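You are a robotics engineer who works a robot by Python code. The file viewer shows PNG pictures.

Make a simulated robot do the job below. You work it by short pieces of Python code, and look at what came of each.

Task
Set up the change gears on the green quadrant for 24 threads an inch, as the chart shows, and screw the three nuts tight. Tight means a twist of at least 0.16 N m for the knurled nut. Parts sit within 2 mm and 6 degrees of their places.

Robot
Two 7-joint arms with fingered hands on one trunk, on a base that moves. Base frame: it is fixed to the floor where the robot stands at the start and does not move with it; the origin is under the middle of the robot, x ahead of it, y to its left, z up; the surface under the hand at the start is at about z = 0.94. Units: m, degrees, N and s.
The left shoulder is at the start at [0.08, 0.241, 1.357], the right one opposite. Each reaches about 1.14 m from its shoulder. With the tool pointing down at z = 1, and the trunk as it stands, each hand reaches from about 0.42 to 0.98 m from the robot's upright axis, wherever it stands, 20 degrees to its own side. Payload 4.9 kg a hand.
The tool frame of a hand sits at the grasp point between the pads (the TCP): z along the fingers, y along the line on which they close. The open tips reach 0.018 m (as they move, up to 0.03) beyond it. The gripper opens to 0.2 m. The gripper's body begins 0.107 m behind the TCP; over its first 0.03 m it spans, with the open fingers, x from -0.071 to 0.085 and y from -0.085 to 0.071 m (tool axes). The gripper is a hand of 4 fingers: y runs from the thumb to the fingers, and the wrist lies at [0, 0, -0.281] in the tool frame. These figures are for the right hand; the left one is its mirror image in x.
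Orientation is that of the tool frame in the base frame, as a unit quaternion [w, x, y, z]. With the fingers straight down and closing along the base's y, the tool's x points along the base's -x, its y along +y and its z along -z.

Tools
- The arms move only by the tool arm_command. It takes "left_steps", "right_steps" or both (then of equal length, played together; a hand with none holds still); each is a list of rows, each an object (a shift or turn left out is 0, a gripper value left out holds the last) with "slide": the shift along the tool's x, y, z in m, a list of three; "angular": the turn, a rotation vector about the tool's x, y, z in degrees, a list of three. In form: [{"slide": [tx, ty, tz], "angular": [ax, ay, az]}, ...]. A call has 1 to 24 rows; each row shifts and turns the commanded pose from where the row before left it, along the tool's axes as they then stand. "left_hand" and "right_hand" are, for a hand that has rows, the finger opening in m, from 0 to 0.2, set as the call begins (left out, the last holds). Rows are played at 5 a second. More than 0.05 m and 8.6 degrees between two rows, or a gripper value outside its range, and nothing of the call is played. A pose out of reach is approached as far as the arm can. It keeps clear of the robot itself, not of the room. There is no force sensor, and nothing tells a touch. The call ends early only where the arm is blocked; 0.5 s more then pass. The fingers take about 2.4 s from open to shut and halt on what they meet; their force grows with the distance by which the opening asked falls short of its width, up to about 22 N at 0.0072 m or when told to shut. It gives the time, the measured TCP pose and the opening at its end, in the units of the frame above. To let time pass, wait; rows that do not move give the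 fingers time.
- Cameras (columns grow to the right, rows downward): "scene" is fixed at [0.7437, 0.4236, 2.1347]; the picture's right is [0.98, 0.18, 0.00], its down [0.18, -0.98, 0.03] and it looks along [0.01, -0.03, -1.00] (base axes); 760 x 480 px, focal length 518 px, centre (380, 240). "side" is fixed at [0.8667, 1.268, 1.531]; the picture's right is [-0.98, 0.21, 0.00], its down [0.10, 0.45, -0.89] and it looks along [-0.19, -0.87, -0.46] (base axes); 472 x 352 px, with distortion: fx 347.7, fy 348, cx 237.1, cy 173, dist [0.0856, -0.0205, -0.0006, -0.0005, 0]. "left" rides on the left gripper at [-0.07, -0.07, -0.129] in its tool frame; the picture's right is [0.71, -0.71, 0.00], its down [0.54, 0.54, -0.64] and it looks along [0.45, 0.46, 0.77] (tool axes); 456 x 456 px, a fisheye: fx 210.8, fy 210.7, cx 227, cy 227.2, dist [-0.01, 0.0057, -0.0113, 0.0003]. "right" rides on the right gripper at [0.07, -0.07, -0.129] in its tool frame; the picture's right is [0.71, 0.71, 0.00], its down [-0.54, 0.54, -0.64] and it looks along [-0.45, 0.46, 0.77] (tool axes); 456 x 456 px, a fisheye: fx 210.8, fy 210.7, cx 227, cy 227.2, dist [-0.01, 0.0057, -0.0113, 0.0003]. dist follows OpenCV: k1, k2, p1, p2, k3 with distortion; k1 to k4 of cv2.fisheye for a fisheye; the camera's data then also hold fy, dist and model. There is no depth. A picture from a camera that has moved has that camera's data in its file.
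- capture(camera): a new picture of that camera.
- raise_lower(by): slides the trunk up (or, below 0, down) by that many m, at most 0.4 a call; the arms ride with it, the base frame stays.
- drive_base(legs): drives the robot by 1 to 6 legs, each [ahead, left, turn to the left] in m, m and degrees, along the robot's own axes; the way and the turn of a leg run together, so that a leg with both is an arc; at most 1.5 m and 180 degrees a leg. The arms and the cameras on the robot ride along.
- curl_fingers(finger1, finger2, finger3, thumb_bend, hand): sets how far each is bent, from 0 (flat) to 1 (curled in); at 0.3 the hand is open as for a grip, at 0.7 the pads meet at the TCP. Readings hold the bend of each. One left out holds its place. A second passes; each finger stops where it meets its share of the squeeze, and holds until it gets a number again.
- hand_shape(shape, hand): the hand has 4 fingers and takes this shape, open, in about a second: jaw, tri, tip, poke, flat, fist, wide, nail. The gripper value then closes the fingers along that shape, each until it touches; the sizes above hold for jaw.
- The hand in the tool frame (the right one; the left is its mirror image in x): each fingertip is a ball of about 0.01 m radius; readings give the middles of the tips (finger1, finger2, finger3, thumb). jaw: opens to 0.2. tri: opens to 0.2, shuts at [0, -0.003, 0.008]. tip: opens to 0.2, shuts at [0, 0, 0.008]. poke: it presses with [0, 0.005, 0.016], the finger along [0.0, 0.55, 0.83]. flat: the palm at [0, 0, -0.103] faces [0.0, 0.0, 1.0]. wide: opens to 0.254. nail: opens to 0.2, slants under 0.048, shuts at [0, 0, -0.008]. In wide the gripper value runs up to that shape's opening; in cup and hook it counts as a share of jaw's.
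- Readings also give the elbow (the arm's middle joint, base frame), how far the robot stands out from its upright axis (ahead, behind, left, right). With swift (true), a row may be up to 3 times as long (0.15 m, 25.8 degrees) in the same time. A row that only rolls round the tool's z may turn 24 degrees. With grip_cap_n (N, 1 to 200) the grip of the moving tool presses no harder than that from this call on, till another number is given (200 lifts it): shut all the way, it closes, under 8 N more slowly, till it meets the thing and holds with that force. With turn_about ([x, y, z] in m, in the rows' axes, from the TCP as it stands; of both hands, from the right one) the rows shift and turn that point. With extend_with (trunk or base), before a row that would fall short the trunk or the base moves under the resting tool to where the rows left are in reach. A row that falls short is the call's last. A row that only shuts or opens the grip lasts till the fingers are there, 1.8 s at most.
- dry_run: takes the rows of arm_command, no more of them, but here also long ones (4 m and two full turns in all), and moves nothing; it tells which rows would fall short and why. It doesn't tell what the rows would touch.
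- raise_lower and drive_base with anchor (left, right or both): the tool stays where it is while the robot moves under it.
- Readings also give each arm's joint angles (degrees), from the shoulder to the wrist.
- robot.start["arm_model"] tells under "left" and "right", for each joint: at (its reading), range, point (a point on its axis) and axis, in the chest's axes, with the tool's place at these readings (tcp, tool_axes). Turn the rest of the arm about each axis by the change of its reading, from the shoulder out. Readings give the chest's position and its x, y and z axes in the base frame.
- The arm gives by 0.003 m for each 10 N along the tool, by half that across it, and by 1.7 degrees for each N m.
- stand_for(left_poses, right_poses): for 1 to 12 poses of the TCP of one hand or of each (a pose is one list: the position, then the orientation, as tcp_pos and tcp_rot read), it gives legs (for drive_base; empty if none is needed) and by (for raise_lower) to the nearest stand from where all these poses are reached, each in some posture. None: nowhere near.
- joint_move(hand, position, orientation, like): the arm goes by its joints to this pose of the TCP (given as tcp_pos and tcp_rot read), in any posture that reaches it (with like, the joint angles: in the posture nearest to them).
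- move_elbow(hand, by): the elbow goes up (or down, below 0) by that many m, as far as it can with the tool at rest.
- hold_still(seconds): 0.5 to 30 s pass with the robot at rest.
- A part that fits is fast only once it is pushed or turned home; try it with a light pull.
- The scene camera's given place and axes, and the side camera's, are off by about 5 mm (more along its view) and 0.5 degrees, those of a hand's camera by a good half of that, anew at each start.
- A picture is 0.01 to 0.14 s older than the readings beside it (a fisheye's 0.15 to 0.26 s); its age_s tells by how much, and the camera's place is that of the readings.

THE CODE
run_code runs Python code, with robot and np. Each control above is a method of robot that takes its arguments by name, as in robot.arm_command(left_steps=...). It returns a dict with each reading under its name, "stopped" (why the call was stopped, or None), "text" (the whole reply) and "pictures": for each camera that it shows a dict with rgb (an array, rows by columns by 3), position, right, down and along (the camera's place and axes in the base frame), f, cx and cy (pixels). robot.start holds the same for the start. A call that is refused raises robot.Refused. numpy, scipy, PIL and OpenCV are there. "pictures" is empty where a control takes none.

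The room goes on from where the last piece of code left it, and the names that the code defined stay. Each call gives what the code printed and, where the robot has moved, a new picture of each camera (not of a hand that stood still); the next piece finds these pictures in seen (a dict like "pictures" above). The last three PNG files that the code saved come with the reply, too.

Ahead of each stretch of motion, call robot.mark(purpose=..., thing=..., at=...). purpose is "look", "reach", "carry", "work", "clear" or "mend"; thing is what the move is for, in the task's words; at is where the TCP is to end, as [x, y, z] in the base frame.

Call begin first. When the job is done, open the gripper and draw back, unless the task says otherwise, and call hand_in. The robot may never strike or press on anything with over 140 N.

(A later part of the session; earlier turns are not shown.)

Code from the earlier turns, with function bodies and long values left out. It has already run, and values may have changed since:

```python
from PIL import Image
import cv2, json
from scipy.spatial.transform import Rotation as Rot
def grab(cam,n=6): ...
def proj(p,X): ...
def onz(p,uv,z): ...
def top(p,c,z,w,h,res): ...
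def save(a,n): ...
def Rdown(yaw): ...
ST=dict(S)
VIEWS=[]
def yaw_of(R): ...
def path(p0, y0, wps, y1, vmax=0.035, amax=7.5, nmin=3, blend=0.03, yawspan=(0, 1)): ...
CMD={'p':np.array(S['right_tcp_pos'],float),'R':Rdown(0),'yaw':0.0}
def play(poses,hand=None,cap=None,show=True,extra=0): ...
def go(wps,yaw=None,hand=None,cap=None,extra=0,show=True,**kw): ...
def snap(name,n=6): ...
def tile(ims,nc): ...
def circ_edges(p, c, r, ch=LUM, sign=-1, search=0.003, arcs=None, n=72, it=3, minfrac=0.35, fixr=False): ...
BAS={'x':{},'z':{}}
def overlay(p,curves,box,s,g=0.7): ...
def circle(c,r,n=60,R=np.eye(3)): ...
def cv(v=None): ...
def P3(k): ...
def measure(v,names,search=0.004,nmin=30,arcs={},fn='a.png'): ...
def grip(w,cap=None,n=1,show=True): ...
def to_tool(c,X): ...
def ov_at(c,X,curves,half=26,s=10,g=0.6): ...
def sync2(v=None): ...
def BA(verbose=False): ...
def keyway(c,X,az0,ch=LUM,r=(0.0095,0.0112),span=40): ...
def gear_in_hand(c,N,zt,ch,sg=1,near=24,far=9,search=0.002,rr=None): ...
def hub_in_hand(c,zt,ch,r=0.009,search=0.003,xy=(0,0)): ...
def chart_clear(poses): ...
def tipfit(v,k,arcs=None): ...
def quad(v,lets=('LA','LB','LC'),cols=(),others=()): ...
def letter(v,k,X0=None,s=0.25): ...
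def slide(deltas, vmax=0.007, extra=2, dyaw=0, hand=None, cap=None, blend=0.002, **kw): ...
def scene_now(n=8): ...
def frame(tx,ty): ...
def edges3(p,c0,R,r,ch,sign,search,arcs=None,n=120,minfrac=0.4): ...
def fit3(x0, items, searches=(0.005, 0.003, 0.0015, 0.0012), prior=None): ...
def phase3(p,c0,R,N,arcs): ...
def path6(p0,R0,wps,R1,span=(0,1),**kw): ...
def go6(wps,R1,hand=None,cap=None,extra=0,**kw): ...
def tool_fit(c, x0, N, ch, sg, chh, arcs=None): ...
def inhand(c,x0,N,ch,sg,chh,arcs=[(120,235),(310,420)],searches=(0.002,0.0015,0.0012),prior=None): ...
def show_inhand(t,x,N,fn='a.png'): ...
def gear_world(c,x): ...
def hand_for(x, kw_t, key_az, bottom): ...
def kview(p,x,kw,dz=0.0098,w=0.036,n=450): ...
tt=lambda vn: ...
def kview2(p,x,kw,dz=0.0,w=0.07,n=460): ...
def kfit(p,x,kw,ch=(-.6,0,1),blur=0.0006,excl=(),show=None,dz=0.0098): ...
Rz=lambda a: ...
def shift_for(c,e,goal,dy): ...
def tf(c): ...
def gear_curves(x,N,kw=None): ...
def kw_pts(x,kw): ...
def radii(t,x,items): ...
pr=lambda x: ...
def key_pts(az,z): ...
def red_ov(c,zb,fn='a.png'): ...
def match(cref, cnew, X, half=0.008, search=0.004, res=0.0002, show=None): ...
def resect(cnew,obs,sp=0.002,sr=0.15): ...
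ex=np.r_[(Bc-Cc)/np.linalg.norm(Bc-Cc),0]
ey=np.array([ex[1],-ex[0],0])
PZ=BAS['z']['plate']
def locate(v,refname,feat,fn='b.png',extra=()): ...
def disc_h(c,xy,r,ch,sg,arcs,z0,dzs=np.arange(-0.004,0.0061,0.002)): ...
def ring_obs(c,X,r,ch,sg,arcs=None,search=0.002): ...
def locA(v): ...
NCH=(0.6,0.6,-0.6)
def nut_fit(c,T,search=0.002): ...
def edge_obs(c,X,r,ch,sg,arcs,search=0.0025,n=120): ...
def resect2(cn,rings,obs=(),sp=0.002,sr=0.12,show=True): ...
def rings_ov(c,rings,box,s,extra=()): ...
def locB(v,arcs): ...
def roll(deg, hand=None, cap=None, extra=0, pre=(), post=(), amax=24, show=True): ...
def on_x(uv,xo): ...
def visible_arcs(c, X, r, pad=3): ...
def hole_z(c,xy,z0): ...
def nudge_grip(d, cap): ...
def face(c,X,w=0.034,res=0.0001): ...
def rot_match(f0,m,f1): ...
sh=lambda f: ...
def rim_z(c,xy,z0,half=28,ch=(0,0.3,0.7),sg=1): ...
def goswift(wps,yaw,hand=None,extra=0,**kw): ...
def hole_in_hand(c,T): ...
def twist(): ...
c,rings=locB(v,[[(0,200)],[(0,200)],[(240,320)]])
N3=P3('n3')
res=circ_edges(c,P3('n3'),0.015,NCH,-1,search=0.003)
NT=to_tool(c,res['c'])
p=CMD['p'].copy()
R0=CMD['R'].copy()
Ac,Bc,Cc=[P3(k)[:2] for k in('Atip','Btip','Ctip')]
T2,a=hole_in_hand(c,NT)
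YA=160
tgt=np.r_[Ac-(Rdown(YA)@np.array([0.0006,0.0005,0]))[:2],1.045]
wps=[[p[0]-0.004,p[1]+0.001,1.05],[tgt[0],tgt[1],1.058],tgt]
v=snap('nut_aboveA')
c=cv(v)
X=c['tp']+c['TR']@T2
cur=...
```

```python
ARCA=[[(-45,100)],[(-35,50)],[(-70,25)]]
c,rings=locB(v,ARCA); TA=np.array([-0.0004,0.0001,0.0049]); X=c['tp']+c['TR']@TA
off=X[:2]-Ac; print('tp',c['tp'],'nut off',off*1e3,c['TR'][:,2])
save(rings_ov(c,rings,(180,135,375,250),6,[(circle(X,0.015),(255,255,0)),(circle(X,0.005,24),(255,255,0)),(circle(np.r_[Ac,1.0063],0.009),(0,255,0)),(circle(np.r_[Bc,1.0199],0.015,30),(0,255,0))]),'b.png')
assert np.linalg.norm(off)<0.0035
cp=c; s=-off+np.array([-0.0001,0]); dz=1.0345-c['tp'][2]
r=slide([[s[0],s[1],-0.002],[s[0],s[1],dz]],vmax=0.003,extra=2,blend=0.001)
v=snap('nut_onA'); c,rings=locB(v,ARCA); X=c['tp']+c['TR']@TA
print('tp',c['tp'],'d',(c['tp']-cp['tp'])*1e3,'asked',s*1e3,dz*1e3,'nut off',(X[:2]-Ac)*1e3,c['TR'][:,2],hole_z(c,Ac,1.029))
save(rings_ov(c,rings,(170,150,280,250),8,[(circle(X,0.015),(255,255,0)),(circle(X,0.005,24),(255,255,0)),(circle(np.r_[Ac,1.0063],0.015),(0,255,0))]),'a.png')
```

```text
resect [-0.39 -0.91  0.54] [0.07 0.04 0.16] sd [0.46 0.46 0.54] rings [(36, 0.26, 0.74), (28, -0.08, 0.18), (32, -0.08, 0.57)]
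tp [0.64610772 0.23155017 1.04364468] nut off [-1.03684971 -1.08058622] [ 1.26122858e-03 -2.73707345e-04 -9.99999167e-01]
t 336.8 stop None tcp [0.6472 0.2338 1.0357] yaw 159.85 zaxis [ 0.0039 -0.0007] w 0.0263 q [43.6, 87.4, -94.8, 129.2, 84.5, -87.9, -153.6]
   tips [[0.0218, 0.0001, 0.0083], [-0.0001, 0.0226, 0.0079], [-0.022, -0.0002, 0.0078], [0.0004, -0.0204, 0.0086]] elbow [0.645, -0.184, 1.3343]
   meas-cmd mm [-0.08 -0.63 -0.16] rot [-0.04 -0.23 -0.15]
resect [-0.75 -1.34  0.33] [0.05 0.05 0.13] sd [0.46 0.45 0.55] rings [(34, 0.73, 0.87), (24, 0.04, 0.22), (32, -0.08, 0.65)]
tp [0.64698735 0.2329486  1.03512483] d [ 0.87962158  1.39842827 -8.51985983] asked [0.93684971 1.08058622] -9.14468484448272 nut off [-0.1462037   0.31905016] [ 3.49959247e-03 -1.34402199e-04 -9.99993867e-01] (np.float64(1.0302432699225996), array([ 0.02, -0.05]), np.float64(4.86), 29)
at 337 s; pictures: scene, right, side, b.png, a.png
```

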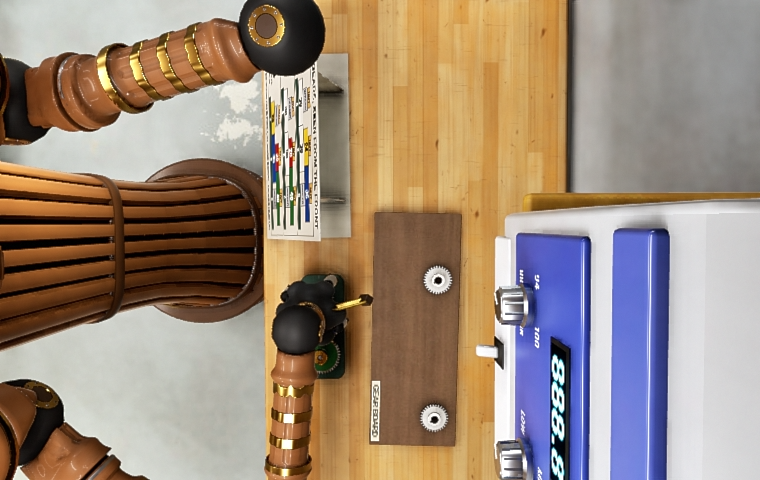

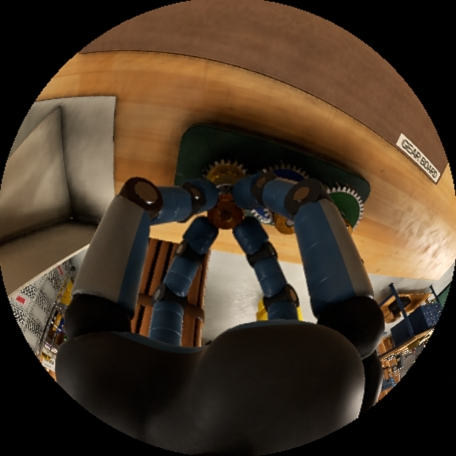

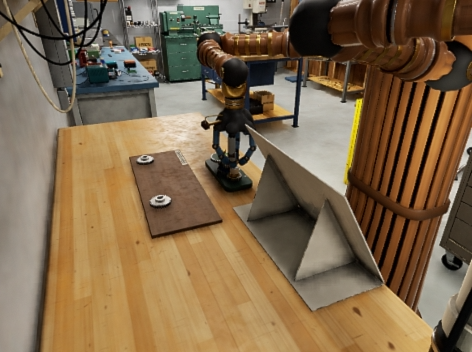

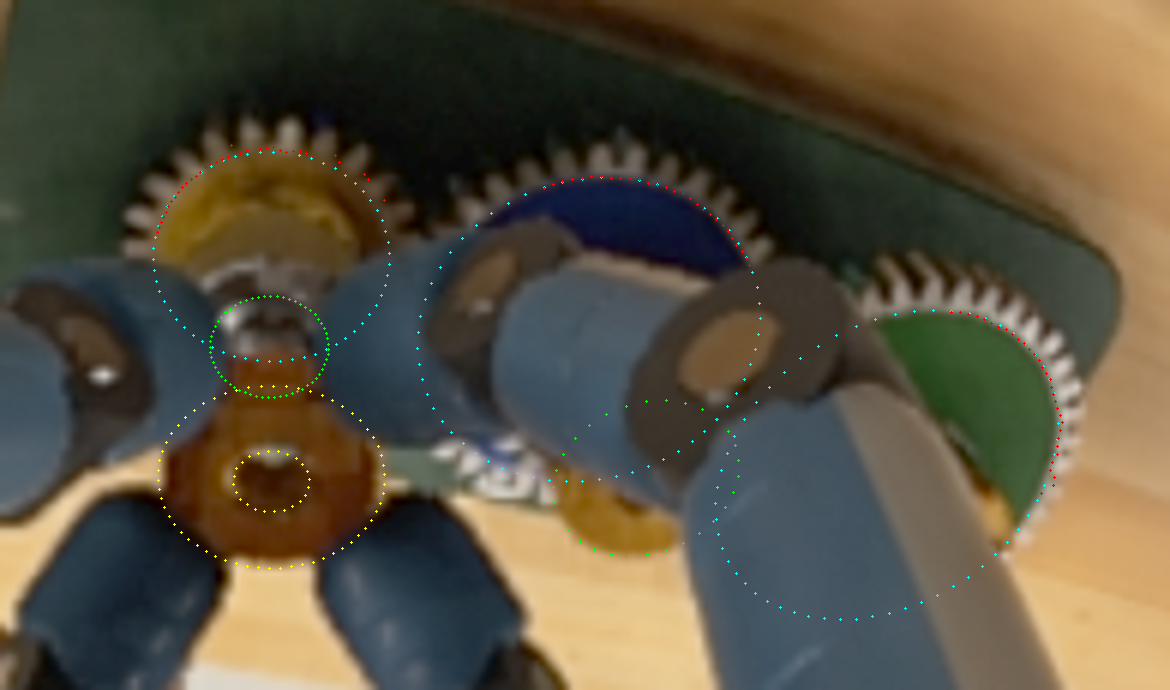

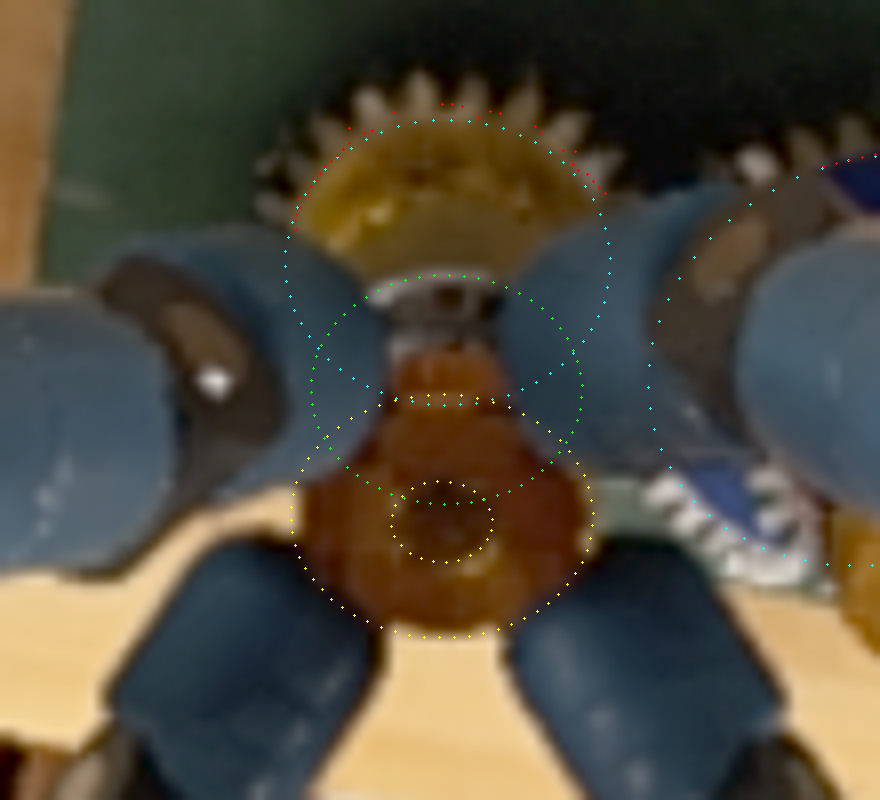

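```python
cp=c
r=slide([-0.0001,-0.0003,-0.0066],vmax=0.003,extra=1,nmin=3)
v=snap('nut_onA2'); c,rings=locB(v,ARCA); print('tp',c['tp'],'d',(c['tp']-cp['tp'])*1e3,(c['tp'][:2]-Ac)*1e3,hole_z(c,Ac,1.027),rim_z(c,Ac,1.027,half=14))
assert c['tp'][2]<1.0325
print(chart_clear([(np.r_[Ac,1.025],y) for y in range(-90,161,10)]))
robot.mark(purpose='work',thing='screw the knurled nut on stud A',at=[Ac[0],Ac[1],1.024])
r=roll(248,extra=1)
v=snap('A_s1',3); side1=grab('side',3); scn1=grab('scene',3)
r=roll(-248,hand=0.040,pre=(0.0,),extra=2)
v=snap('A_r1'); ARCA2=[[(0,100)],[(-35,35)],[(-70,10)]]; c,rings=locB(v,ARCA2); print('tp',c['tp'],(c['tp'][:2]-Ac)*1e3,hole_z(c,Ac,1.026),rim_z(c,Ac,1.026),'B',rim_z(c,Bc,1.02,half=20))
X=np.r_[Ac,rim_z(c,Ac,1.026)[0]]
save(rings_ov(c,rings,(170,135,375,260),5.5,[(circle(X,0.015),(255,255,0)),(circle(np.r_[Ac,1.0063],0.015),(0,255,0))]),'a.png')
save(np.array(Image.fromarray(scn1['rgb']).crop((240,180,400,380)).resize((640,800),Image.BICUBIC)),'b.png')
```

```text
t 337.9 stop None tcp [0.6468 0.2339 1.0294] yaw 159.85 zaxis [ 0.0039 -0.0007] w 0.0268 q [43.6, 86.9, -95.4, 129.2, 83.8, -87.7, -153.6]
   tips [[0.0223, 0.0008, 0.0078], [-0.0001, 0.0226, 0.0079], [-0.022, -0.0002, 0.0078], [-0.0002, -0.0211, 0.0072]] elbow [0.6463, -0.1837, 1.3316]
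   meas-cmd mm [-0.38 -0.23  0.14] rot [-0.04 -0.23 -0.15]
resect [-0.45  0.39  0.56] [0.08 0.05 0.19] sd [0.45 0.46 0.58] rings [(43, 0.69, 0.64), (23, -0.08, 0.21), (32, -0.08, 0.75)]
tp [0.64664167 0.23271128 1.03057373] d [-0.34567367 -0.23731591 -4.55109067] [-0.09892474  0.03978535] (np.float64(1.0278784930984861), array([ 0.06, -0.12]), np.float64(5.47), 38) (1.0264, 14)
{'cam': np.float64(0.041), 'palm': np.float64(0.055), 'pinch': np.float64(0.049), 'spare': np.float64(-0.001)}
t 341.1 stop None tcp [0.6472 0.2326 1.0301] yaw -87.89 zaxis [ 0.0001 -0.0028] w 0.027 q [44.0, 79.1, -91.0, 129.2, 80.5, -96.2, 93.1]
   tips [[0.0216, 0.0001, 0.0068], [-0.0015, 0.0218, 0.0076], [-0.0221, -0.0011, 0.0081], [-0.0002, -0.0221, 0.0073]] elbow [0.6402, -0.1815, 1.2771]
   meas-cmd mm [ 0.02 -1.53  0.84] rot [-0.16 -0.    0.11]
t 345.1 stop None tcp [0.6478 0.2325 1.0279] yaw 159.96 zaxis [ 0.002  -0.0003] w 0.0418 q [43.2, 90.8, -97.7, 129.3, 85.3, -83.4, -153.3]
   tips [[0.0284, 0.0001, 0.0077], [0.0006, 0.0292, 0.0077], [-0.0301, 0.0003, 0.0074], [-0.0001, -0.0296, 0.0077]] elbow [0.6484, -0.1795, 1.3588]
   meas-cmd mm [ 0.62 -1.63 -1.36] rot [-0.02 -0.11 -0.04]
resect [-0.19 -0.52 -3.06] [ 0.   -0.02 -0.03] sd [0.45 0.52 0.59] rings [(28, 1.7, 1.67), (16, -0.14, 0.47), (27, 0.49, 0.77)]
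tp [0.64747254 0.23254856 1.02682933] [ 0.73194154 -0.12293772] (np.float64(1.0223379247762079), array([ 0.36, -0.77]), np.float64(4.82), 34) (1.0219, 28) B (1.0173, 19)
at 345 s; pictures: scene, right, side, a.png, b.png
```

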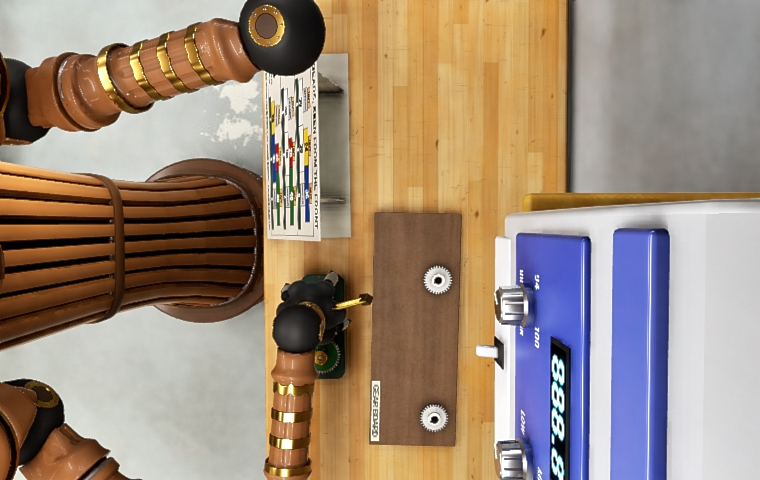

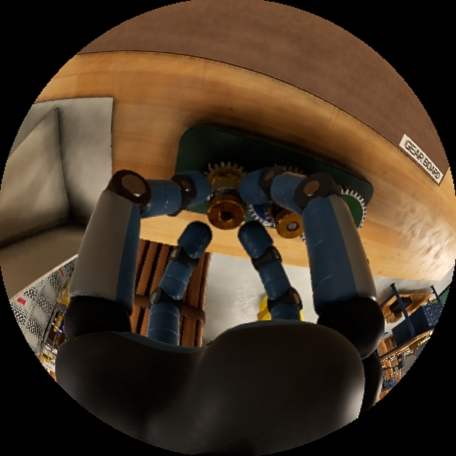

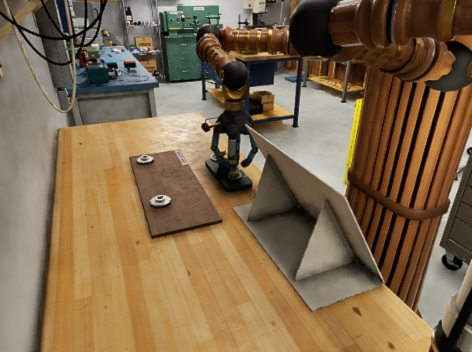

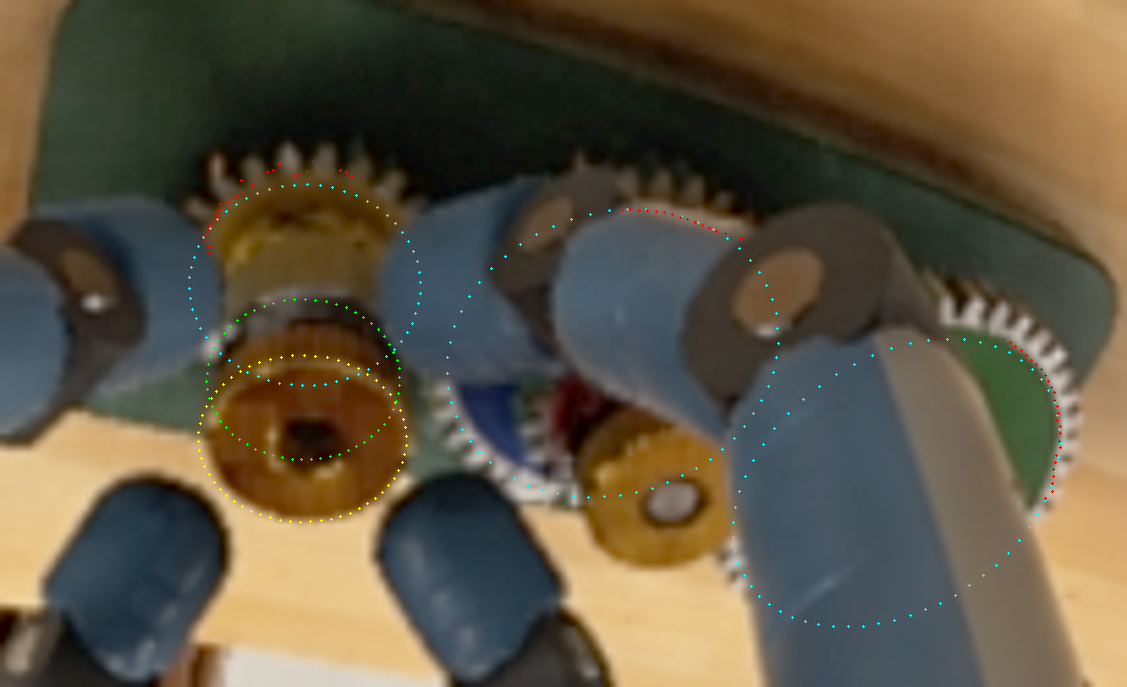

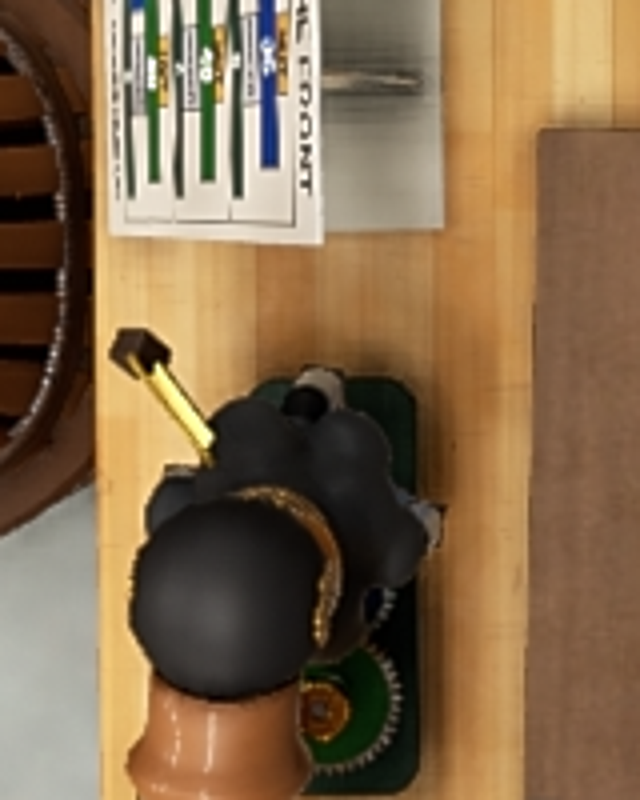

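```python
nudge_grip([-0.0003,0.0002,-0.0008],12); print(ST['right_width'],ST['time'])
r=roll(248,pre=(0.0004,)); twist()
r=roll(-248,hand=0.040,pre=(0.0006,))
grip(0.0,12,n=1,show=False); print(ST['right_width'],ST['time'])
r=roll(248,pre=(0.0004,)); twist()
r=roll(-248,hand=0.040,pre=(0.0006,),extra=2)
v=snap('A_r3')
def locA2(v):
    c=cv(v)
    for it in range(2):
        rings=[edge_obs(c,np.r_[Bc,0.9765],0.0323,(1,0,-1),1,[(150,195)]),edge_obs(c,np.r_[Cc,0.9965],0.0362,(1,-1,0),1,[(-70,5)]),edge_obs(c,np.r_[Bc,1.0195],0.015,(0,0.3,0.7),1,[(150,245)]),edge_obs(c,np.r_[Bc,1.0199],0.0046,(0,0,1),-1,None,0.0015,36),edge_obs(c,np.r_[Ac,1.0063],0.015,(0,0,1),-1,[(-15,65)],0.002)]
        c=resect2(cv(v),rings,show=it==1)
    return c,rings
for w in [w for w in VIEWS if w['name'] in('A_r1','A_r3')]:
    c,rings=locA2(w); print('tp',c['tp'],(c['tp'][:2]-Ac)*1e3,hole_z(c,Ac,1.0235),rim_z(c,Ac,1.0235),'B',rim_z(c,Bc,1.02,half=20))
X=np.r_[Ac,rim_z(c,Ac,1.023)[0]]
save(rings_ov(c,rings,(170,135,375,260),5.5,[(circle(X,0.015),(255,255,0))]),'a.png')
```

```text
0.027 347.1
t 350.4 stop None tcp [0.6473 0.2326 1.0263] yaw -88.38 zaxis [ 0.0014 -0.0014] w 0.0269 q [44.1, 78.8, -91.1, 129.3, 80.2, -96.3, 93.6]
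   tips [[0.0224, -0.0005, 0.0072], [-0.0013, 0.0228, 0.0084], [-0.0225, -0.0015, 0.008], [-0.0003, -0.0208, 0.007]] elbow [0.6389, -0.1789, 1.272]
   meas-cmd mm [ 0.42 -1.73 -1.76] rot [-0.08 -0.08 -0.38]
t 350.4 yaw -88 J7 93.6 tangential [-0.5  1.3  1.5 -0.3] mean 0.5 radial [22.4 22.8 22.5 20.8] lag -0.38 dp [ 0.4 -1.7 -1.8]
t 354.3 stop None tcp [0.6478 0.2335 1.027 ] yaw 160.19 zaxis [ 0. -0.] w 0.0411 q [43.2, 90.8, -97.6, 129.2, 85.5, -83.5, -153.6]
   tips [[0.0288, 0.0001, 0.0081], [-0.0001, 0.0288, 0.0081], [-0.0303, -0.0002, 0.0086], [-0.0001, -0.03, 0.0082]] elbow [0.6453, -0.1797, 1.3579]
   meas-cmd mm [ 0.92 -0.83 -0.46] rot [0.   0.   0.19]
0.0264 355.6
t 358.8 stop None tcp [0.6458 0.2339 1.0253] yaw -88.38 zaxis [ 0.0057 -0.0027] w 0.027 q [44.0, 78.5, -91.4, 129.3, 79.7, -96.3, 93.5]
   tips [[0.0217, 0.0002, 0.0066], [-0.0009, 0.0224, 0.0087], [-0.0231, -0.0003, 0.0071], [-0.0002, -0.0217, 0.0067]] elbow [0.635, -0.1805, 1.2676]
   meas-cmd mm [-1.08 -0.43 -1.76] rot [-0.16 -0.33 -0.38]
t 358.8 yaw -88 J7 93.5 tangential [ 0.2  0.9  0.3 -0.2] mean 0.3 radial [21.7 22.4 23.1 21.7] lag -0.38 dp [-1.1 -0.4 -1.8]
t 362.8 stop None tcp [0.6485 0.2332 1.026 ] yaw 160.30 zaxis [0.0023 0.0016] w 0.0389 q [43.1, 91.0, -98.0, 129.2, 85.3, -83.0, -153.5]
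   tips [[0.0287, -0.0001, 0.0084], [-0.0016, 0.0293, 0.0075], [-0.0293, 0.0005, 0.0091], [0.0008, -0.0291, 0.0083]] elbow [0.6455, -0.1781, 1.3603]
   meas-cmd mm [ 1.62 -1.13 -0.46] rot [ 0.09 -0.13  0.3 ]
resect [-1.55  0.2  -1.05] [0.07 0.03 0.14] sd [0.38 0.37 0.44] rings [(12, -0.16, 0.21), (25, -0.01, 0.38), (32, 0.3, 0.34), (36, -0.84, 0.32), (19, 0.16, 0.64)]
tp [0.646133   0.23315516 1.02886078] [-0.60759617  0.48365894] (np.float64(1.0256649501659307), array([-0.11,  0.24]), np.float64(4.78), 34) (1.0251, 28) B (1.01935, 17)
resect [-0.73 -1.67 -1.6 ] [ 0.06 -0.02  0.18] sd [0.38 0.39 0.45] rings [(13, -0.2, 0.34), (25, -0.06, 0.7), (32, 0.25, 0.36), (36, -0.94, 0.4), (13, 0.22, 0.86)]
tp [0.64526718 0.23332087 1.02467939] [-1.47341821  0.64937665] (np.float64(1.0237017875463785), array([-0.1 ,  0.22]), np.float64(5.14), 41) (1.02305, 28) B (1.0198, 19)
at 363 s; pictures: scene, side, a.png
```

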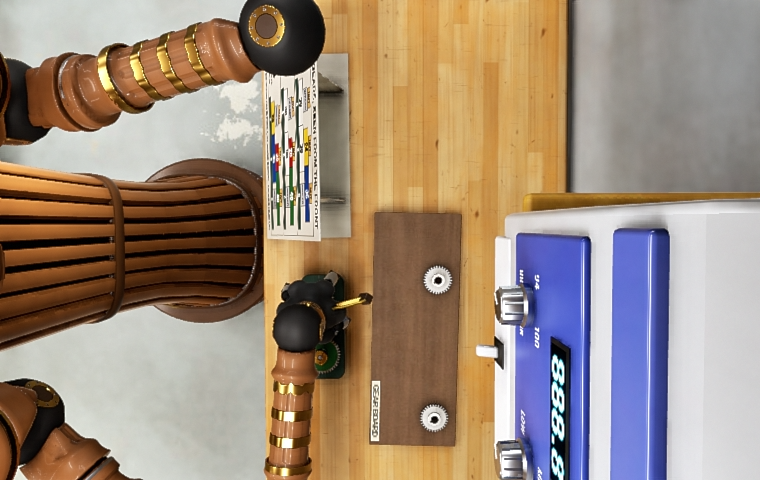

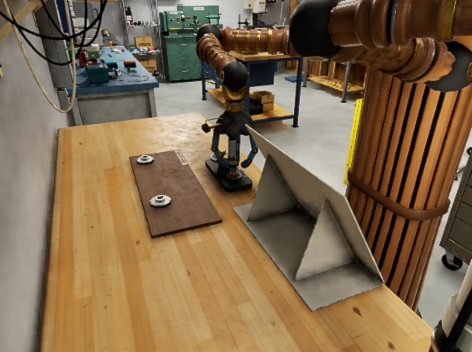

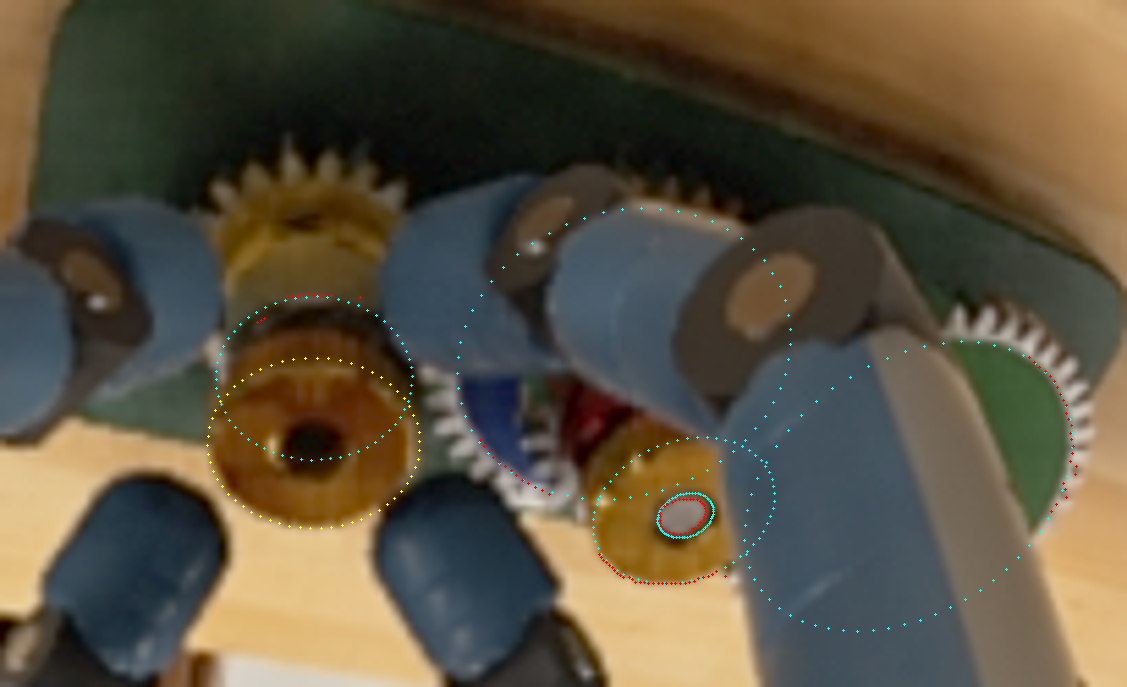

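```python
nudge_grip([0.0007,-0.0004,0.0],12); print(ST['right_width'],ST['time'])
r=roll(248); twist()
r=roll(-248,hand=0.040,pre=(0.0005,))
grip(0.0,12,n=1,show=False); print(ST['right_width'],ST['time'])
r=roll(248); twist()
r=roll(-248,hand=0.040,pre=(0.0005,),extra=2)
v=snap('A_r5'); c,rings=locA2(v); print('tp',c['tp'],(c['tp'][:2]-Ac)*1e3,hole_z(c,Ac,1.021),rim_z(c,Ac,1.021),'B',rim_z(c,Bc,1.02,half=20))
X=np.r_[Ac,rim_z(c,Ac,1.021)[0]]
save(rings_ov(c,rings,(170,135,375,260),5.5,[(circle(X,0.015),(255,255,0))]),'a.png')
```

```text
0.0235 364.5
t 367.4 stop None tcp [0.6459 0.2339 1.0246] yaw -87.89 zaxis [0.0028 0.0001] w 0.0224 q [44.1, 78.8, -91.7, 129.2, 79.8, -95.7, 93.0]
   tips [[0.0206, -0.0017, 0.0087], [-0.0012, 0.022, 0.0079], [-0.0233, -0.0005, 0.0083], [-0.0001, -0.0215, 0.0089]] elbow [0.6348, -0.1812, 1.2722]
   meas-cmd mm [-1.68 -0.03 -1.86] rot [ 0.   -0.16  0.11]
t 367.4 yaw -88 J7 93.0 tangential [-1.7  1.2  0.5 -0.1] mean -0.02 radial [20.6 22.  23.3 21.5] lag 0.11 dp [-1.7 -0.  -1.9]
t 371.4 stop None tcp [0.6483 0.2334 1.0239] yaw 160.08 zaxis [ 0.0059 -0.001 ] w 0.0414 q [43.0, 91.1, -98.6, 129.2, 84.8, -82.6, -153.2]
   tips [[0.0303, 0.0001, 0.0077], [0.0004, 0.0302, 0.0085], [-0.0292, 0.0004, 0.0081], [-0.0001, -0.0304, 0.0078]] elbow [0.648, -0.1796, 1.3622]
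   meas-cmd mm [ 0.72 -0.53 -2.06] rot [-0.06 -0.34  0.08]
0.0267 372.9
t 375.9 stop None tcp [0.6459 0.234  1.0237] yaw -88.06 zaxis [ 0.0057 -0.0027] w 0.0259 q [44.0, 79.2, -91.9, 129.2, 80.0, -95.5, 93.5]
   tips [[0.0216, -0.0014, 0.0062], [0.0011, 0.0223, 0.0075], [-0.0216, -0.0022, 0.0084], [0.0003, -0.0223, 0.0068]] elbow [0.6365, -0.179, 1.2775]
   meas-cmd mm [-1.68  0.07 -2.26] rot [-0.16 -0.33 -0.06]
t 375.9 yaw -88 J7 93.5 tangential [-1.4 -1.1  2.2  0.3] mean 0.0 radial [21.6 22.3 21.6 22.3] lag -0.06 dp [-1.7  0.1 -2.3]
t 380.1 stop None tcp [0.6485 0.2344 1.0253] yaw 160.08 zaxis [0.0063 0.0009] w 0.0419 q [43.0, 91.8, -98.4, 129.2, 85.5, -82.3, -153.4]
   tips [[0.0286, -0.0003, 0.0083], [-0.0005, 0.0299, 0.0086], [-0.0287, 0.0002, 0.008], [-0.0006, -0.0301, 0.0084]] elbow [0.6476, -0.175, 1.3652]
   meas-cmd mm [ 0.92  0.47 -0.16] rot [ 0.05 -0.36  0.08]
resect [-0.84  1.52 -1.38] [0.08 0.06 0.07] sd [0.41 0.35 0.43] rings [(12, -0.28, 0.32), (25, -0.08, 0.4), (31, 0.09, 0.3), (36, -0.63, 0.45), (12, 0.57, 0.89)]
tp [0.64782118 0.23411575 1.02493095] [1.08058301 1.44424834] (np.float64(1.0204499533091014), array([-0.26,  0.56]), np.float64(5.54), 31) (1.0204, 28) B (1.01965, 20)
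at 380 s; pictures: scene, side, a.png
```

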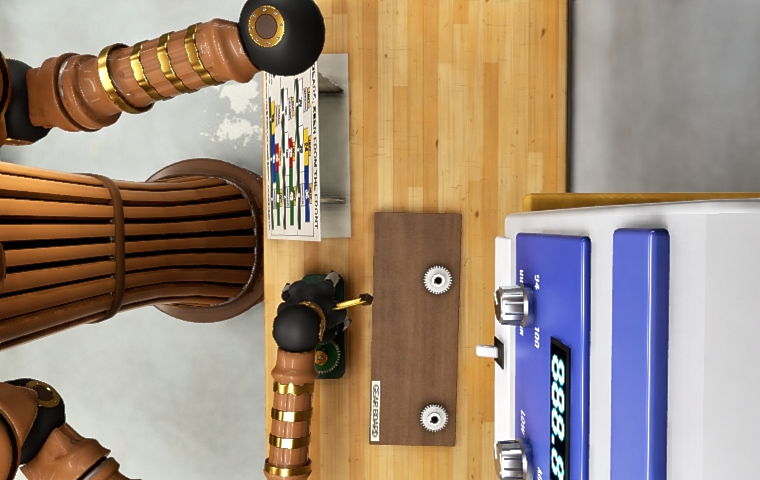

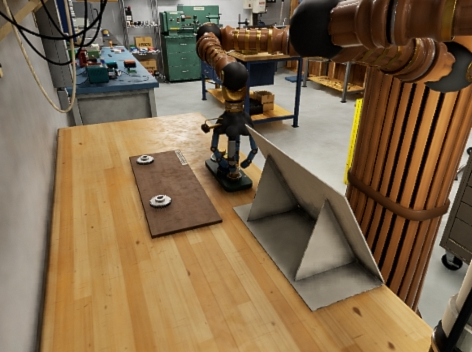

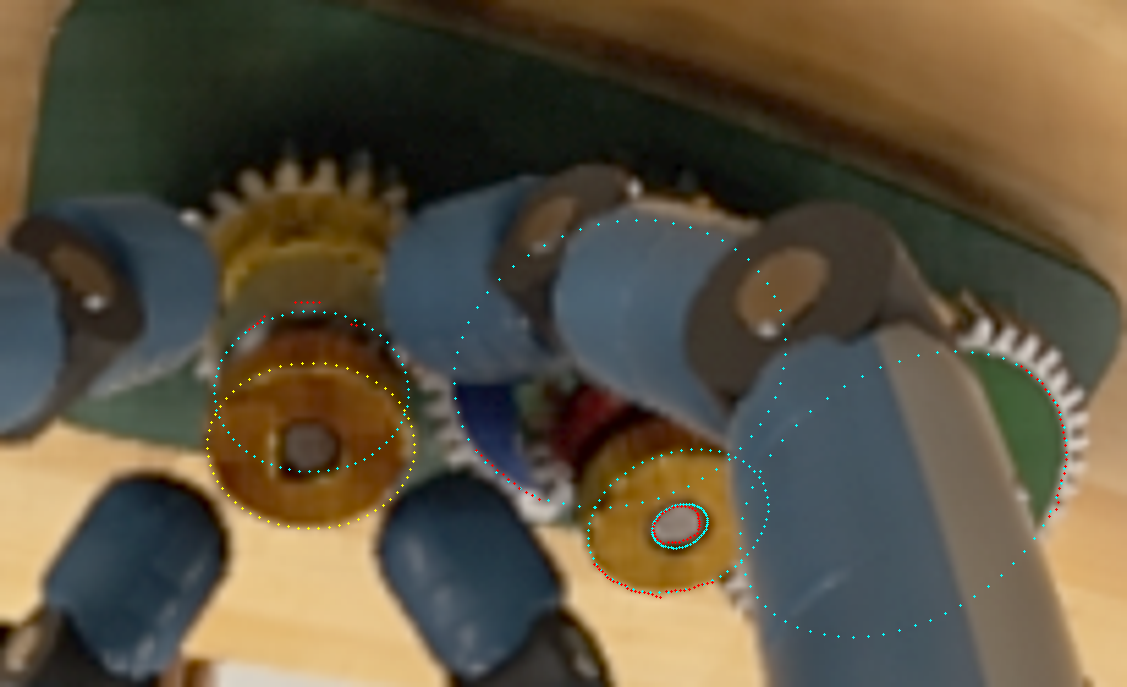

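```python
nudge_grip([-0.0003,-0.0006,-0.001],200); twist(); tot=0; FS=[]
for a in (165,20,15,12,12,12,12):
    roll(a,show=False,extra=1); tot+=a; tg=twist(); FS.append((tot,snap('A_f%d'%tot,5),CMD['R'].copy()))
    if tg[:3].mean()<-3.0 or np.abs(tg).max()>6: break
print(tot)
ims=[overlay(cv(w),[],(170,160,290,270),4,0.6) for _,w,_ in FS]
save(tile(ims,3),'a.png')
```

```text
t 381.4 yaw 160 J7 -153.1 tangential [-0.5 -0.6  0.2 -0.1] mean -0.25 radial [22.2 22.3 22.1 21.9] lag -0.15 dp [-0.2 -0.7 -2.1]
t 383.6 yaw -5 J7 11.0 tangential [-0.5 -1.7  0.7 -0.6] mean -0.52 radial [22.2 20.9 20.8 20.6] lag -0.16 dp [-0.4  1.  -2.1]
t 384.3 yaw -25 J7 30.5 tangential [-1.2 -1.7  0.  -0.5] mean -0.85 radial [21.8 20.9 21.4 22.4] lag 0.04 dp [-0.3  1.  -2.1]
t 385.0 yaw -40 J7 45.4 tangential [-1.8 -2.2 -0.7 -0.5] mean -1.3 radial [22.1 19.9 20.9 22.4] lag 0.38 dp [-0.1  0.7 -2. ]
t 385.8 yaw -52 J7 57.0 tangential [-1.8 -2.2 -0.7 -0.5] mean -1.3 radial [22.1 19.9 20.9 22.4] lag 0.41 dp [-0.1  0.7 -2.1]
t 386.8 yaw -64 J7 68.8 tangential [ 4.7 -2.7 -0.7 -0.5] mean 0.2 radial [20.  20.3 21.7 22.4] lag 0.66 dp [ 0.5  0.5 -1.8]
t 387.9 yaw -76 J7 81.3 tangential [ 1.3 17.3 10.4 -0.4] mean 7.15 radial [22.8  4.6 14.3 18.1] lag -0.03 dp [-2.8 -4.3  0.6]
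236
at 388 s; pictures: scene, right, side, a.png
```

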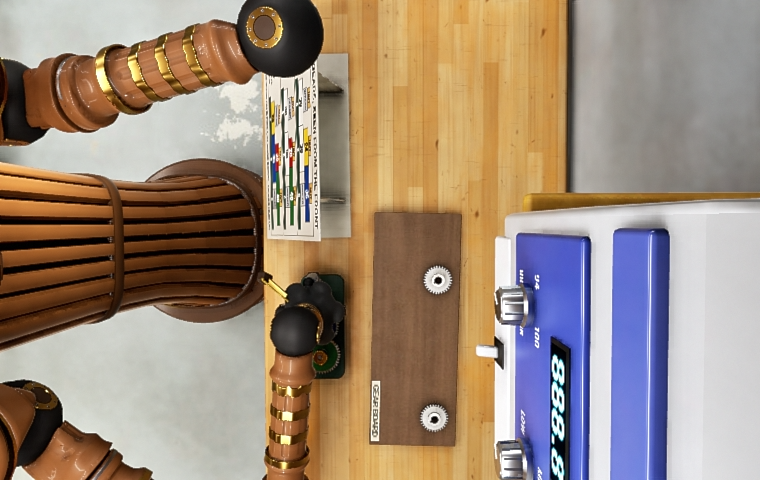

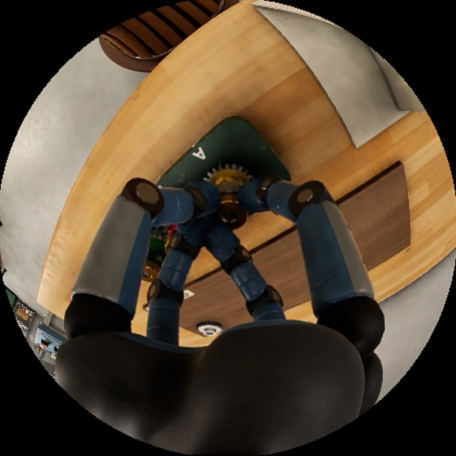

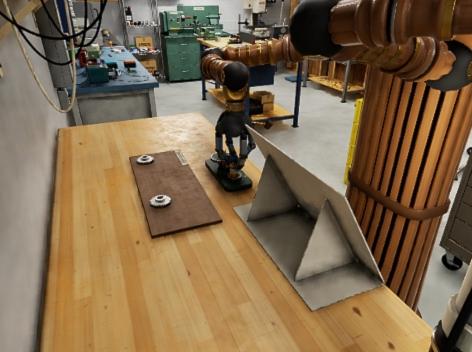

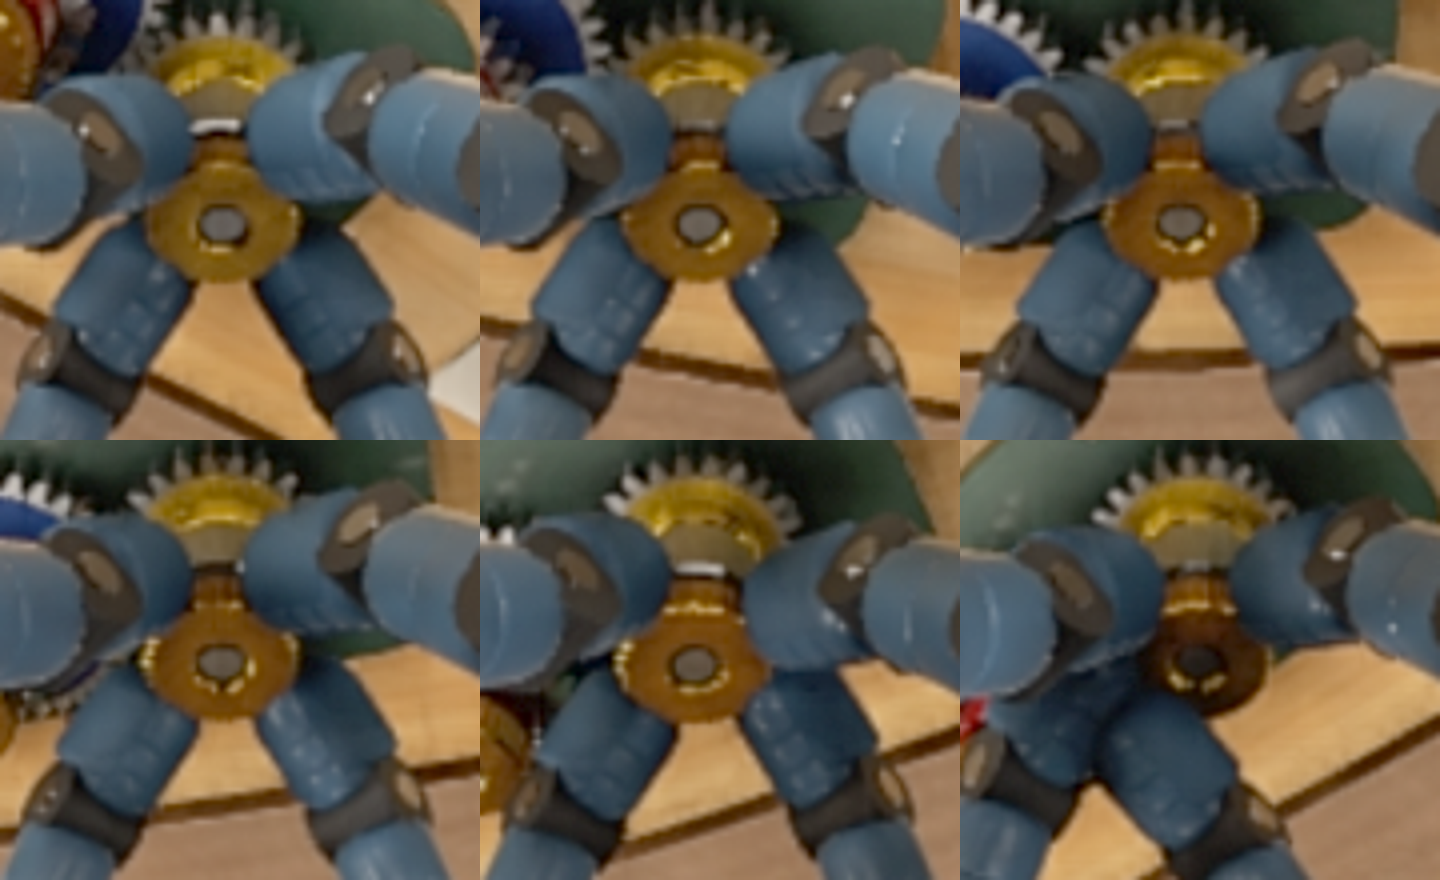

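```python
def yaw_lag(views,ref):
    # resect each view against the reference view on patches of known height
    cr=cv(ref); out=[]
    pts=[(np.r_[Bc,PZ]+ex*a*0.114+ey*b*0.044,0.014) for a in(1,-1) for b in(1,-1)]+[(P3('LA'),0.009),(P3('LB'),0.009),(P3('LC'),0.009),(np.r_[Bc,1.0197],0.008),(np.r_[Cc,1.0197],0.008)]
    pts+=[(np.r_[BAS['x'][k],0.9505],0.018) for k in('c1','c2','c3','c4')]+[(P3('w1'),0.018),(P3('w2'),0.018)]
    return pts
pts=yaw_lag(None,FS[0][1])
# hand mask: what stays the same and is blue, grey or black in all the step pictures
stack=np.stack([w['rgb'].astype(np.float32) for _,w,_ in FS[:5]]); sd=stack.std(0).mean(-1); mean=stack.mean(0)
hand=cv2.dilate(((mean[...,2]>0.72*mean[...,0])&(sd<16)).astype(np.uint8),np.ones((9,9),np.uint8))
def pair(c0_,c1_,X,h):
    for cc in(c0_,c1_):
        uv=proj(cc,circle(X,h,12)); 
        if np.any(np.hypot(uv[:,0]-227,uv[:,1]-227)>222): return None
        if hand[np.clip(uv[:,1].astype(int),0,455),np.clip(uv[:,0].astype(int),0,455)].mean()>0.1: return None
    uv,d,m=match(c0_,c1_,X,h,search=0.005,res=0.0003)
    return (X,uv,0.25) if m>0.9 else None
def fund(cn0,cn1):
    # general points: track corners between the two top views, keep the epipolar error
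    z=0.945; cen=np.array([0.70,0.22]); res=0.001; W=0.7
    A=cv2.cvtColor(top(cn0,cen,z,W,W,res),cv2.COLOR_RGB2GRAY); B_=cv2.cvtColor(top(cn1,cen,z,W,W,res),cv2.COLOR_RGB2GRAY); n=A.shape[0]
    def W3(q): return np.stack([cen[0]-(q[:,1]-n/2+.5)*res,cen[1]-(q[:,0]-n/2+.5)*res,np.full(len(q),z)],1)
    P=cv2.goodFeaturesToTrack(A,600,0.004,7,blockSize=9); Q,st,er=cv2.calcOpticalFlowPyrLK(A,B_,P,None,winSize=(19,19),maxLevel=2); P2,st2,_=cv2.calcOpticalFlowPyrLK(B_,A,Q,None,winSize=(19,19),maxLevel=2)
    P,Q,P2=P[:,0],Q[:,0],P2[:,0]; ok=(st[:,0]>0)&(np.linalg.norm(P-P2,axis=1)<0.3)
    u0=proj(cn0,W3(P)); u1=proj(cn1,W3(Q))
    for u in(u0,u1): ok&=(np.hypot(u[:,0]-227,u[:,1]-227)<212)&(hand[np.clip(u[:,1].astype(int),0,455),np.clip(u[:,0].astype(int),0,455)]==0)
    return u0[ok],u1[ok]
for i in range(len(FS)-2):
    c0_,c1_=cv(FS[i][1]),cv(FS[i+1][1]); obs=[o for o in (pair(c0_,c1_,X,h) for X,h in pts) if o is not None]
    print(FS[i][0],FS[i+1][0],len(obs),len(fund(c0_,c1_)[0]))
save(np.where(hand[...,None]>0,mean*0.4,mean).astype(np.uint8),'a.png')
```

```text
165 185 0 62
185 200 1 78
200 212 3 49
212 224 0 32
at 388 s; pictures: a.png
```

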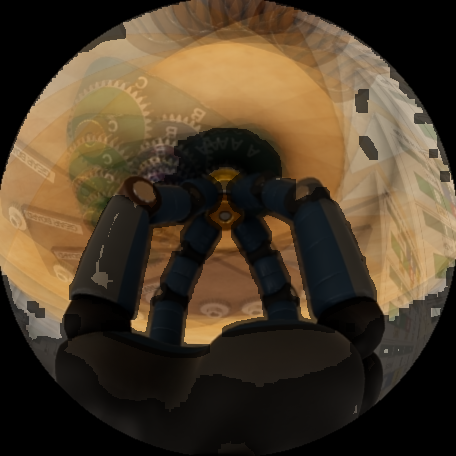

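```python
from matplotlib.path import Path as MP
```

```text
Traceback (most recent call last):
  File "code157", line 2, in <module>
    from matplotlib.path import Path as MP
ModuleNotFoundError: No module named 'matplotlib'
at 388 s; pictures: none, as the robot has not moved
```

```python
brd=np.array([BAS['x'][k] for k in('c1','c2','c3','c4')]); hull=cv2.convexHull((brd*1e4).astype(np.float32))
def height_of(cn,uv):
    out=[]
    for u in uv:
        z=None; P=onz(cn,u,0.9965)
        if min(np.linalg.norm(onz(cn,u,zz)[:2]-q) for q in(Ac,Bc,Cc) for zz in(1.02,1.005,0.99,0.975))<0.027 or np.linalg.norm(P[:2]-Cc)<0.046 or np.linalg.norm(onz(cn,u,0.9765)[:2]-Bc)<0.042: out.append(np.nan); continue
        P=onz(cn,u,PZ); d=P-np.r_[Bc,PZ]
        if abs(d@ex)<0.122 and abs(d@ey)<0.052: out.append(PZ); continue
        P=onz(cn,u,0.9535)
        if cv2.pointPolygonTest(hull,(float(P[0]*1e4),float(P[1]*1e4)),True)>-30:
            out.append(np.nan if min(np.linalg.norm(P[:2]-P3(k)[:2]) for k in('w1','w2'))<0.07 else 0.9535); continue
        P=onz(cn,u,0.942); out.append(0.942 if (0.53<P[0]<1.1 and P[1]<0.33) else np.nan)
    return np.array(out)
def chain(FS_):
    lag=[0.]; prev=cv(FS_[0][1]); e0=np.degrees(Rot.from_matrix(prev['TR']@FS_[0][2].T).as_rotvec())[2]
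    for i in range(len(FS_)-1):
        c1_=cv(FS_[i+1][1]); u0,u1=fund(prev,c1_); zz=height_of(prev,u0); ok=np.isfinite(zz)
        obs=[(onz(prev,a,z),b,0.3) for a,b,z in zip(u0[ok],u1[ok],zz[ok])]
        import io,contextlib
        with contextlib.redirect_stdout(io.StringIO()): cn=resect(c1_,obs,sp=0.0015,sr=0.3)
        rs=np.array([np.linalg.norm(proj(cn,X)-b) for X,b,_ in obs])
        e=np.degrees(Rot.from_matrix(cn['TR']@FS_[i+1][2].T).as_rotvec()); print(FS_[i+1][0],'points',len(obs),'median px',round(float(np.median(rs)),2),'lag since first',round(e[2]-e0,2),'tilt',np.round(e[:2],2)); prev=cn
chain(FS[:5])
```

```text
185 points 23 median px 1.45 lag since first -3.08 tilt [ 0.14 -0.16]
200 points 23 median px 1.39 lag since first -2.51 tilt [2.76 2.75]
212 points 24 median px 0.79 lag since first -0.54 tilt [2.76 3.03]
224 points 7 median px 2.18 lag since first 0.99 tilt [0.11 2.01]
at 388 s; pictures: none, as the robot has not moved
```

```python
robot.mark(purpose='work',thing='check that the nut on stud A is tight',at=[Ac[0],Ac[1],1.024])
r=grip(0.040,None,n=1); tg=twist(); assert ST['right_width']>0.037 and np.abs(tg).max()<2.5
roll(-22,show=False); twist()
grip(0.0,200,n=1,show=False); twist()
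roll(14,show=False,extra=2,pre=(0,)); twist()
vL=snap('A_load',12); sL=grab('scene',12); print(ST['right_joint angles'])
save(overlay(cv(vL),[],(170,160,290,270),5,0.6),'a.png')
```

```text
t 389.4 stop None tcp [0.6476 0.2335 1.0236] yaw -76.28 zaxis [0.0028 0.0003] w 0.0413 q [44.2, 79.4, -92.0, 129.1, 80.1, -95.0, 81.3]
   tips [[0.0296, 0.0002, 0.0077], [0.0, 0.0315, 0.0081], [-0.0285, 0.0006, 0.0066], [-0.0001, -0.0302, 0.0071]] elbow [0.6369, -0.1815, 1.2781]
t 389.4 yaw -76 J7 81.3 tangential [ 0.2  0.  -0.6 -0.1] mean -0.12 radial [29.6 31.5 28.5 30.2] lag -0.28 dp [ 0.3  0.2 -0.9]
t 390.3 yaw -54 J7 58.9 tangential [ 0.2  0.2  0.7 -0.1] mean 0.25 radial [29.6 30.  29.7 30.2] lag 0.25 dp [ 0.6 -0.1 -1.5]
t 391.7 yaw -54 J7 59.2 tangential [ 1.2  0.2 -0.8  0. ] mean 0.15 radial [21.5 20.6 21.2 22.3] lag -0.0 dp [ 0.5 -1.3 -1.8]
t 392.9 yaw -68 J7 73.1 tangential [-2.4 -2.9 -3.4  0. ] mean -2.17 radial [22.4 21.  21.1 22.3] lag 0.17 dp [ 0.6 -1.5 -2.1]
[44.2, 80.6, -92.5, 129.2, 80.8, -94.0, 73.1]
at 393 s; pictures: scene, right, side, a.png
```

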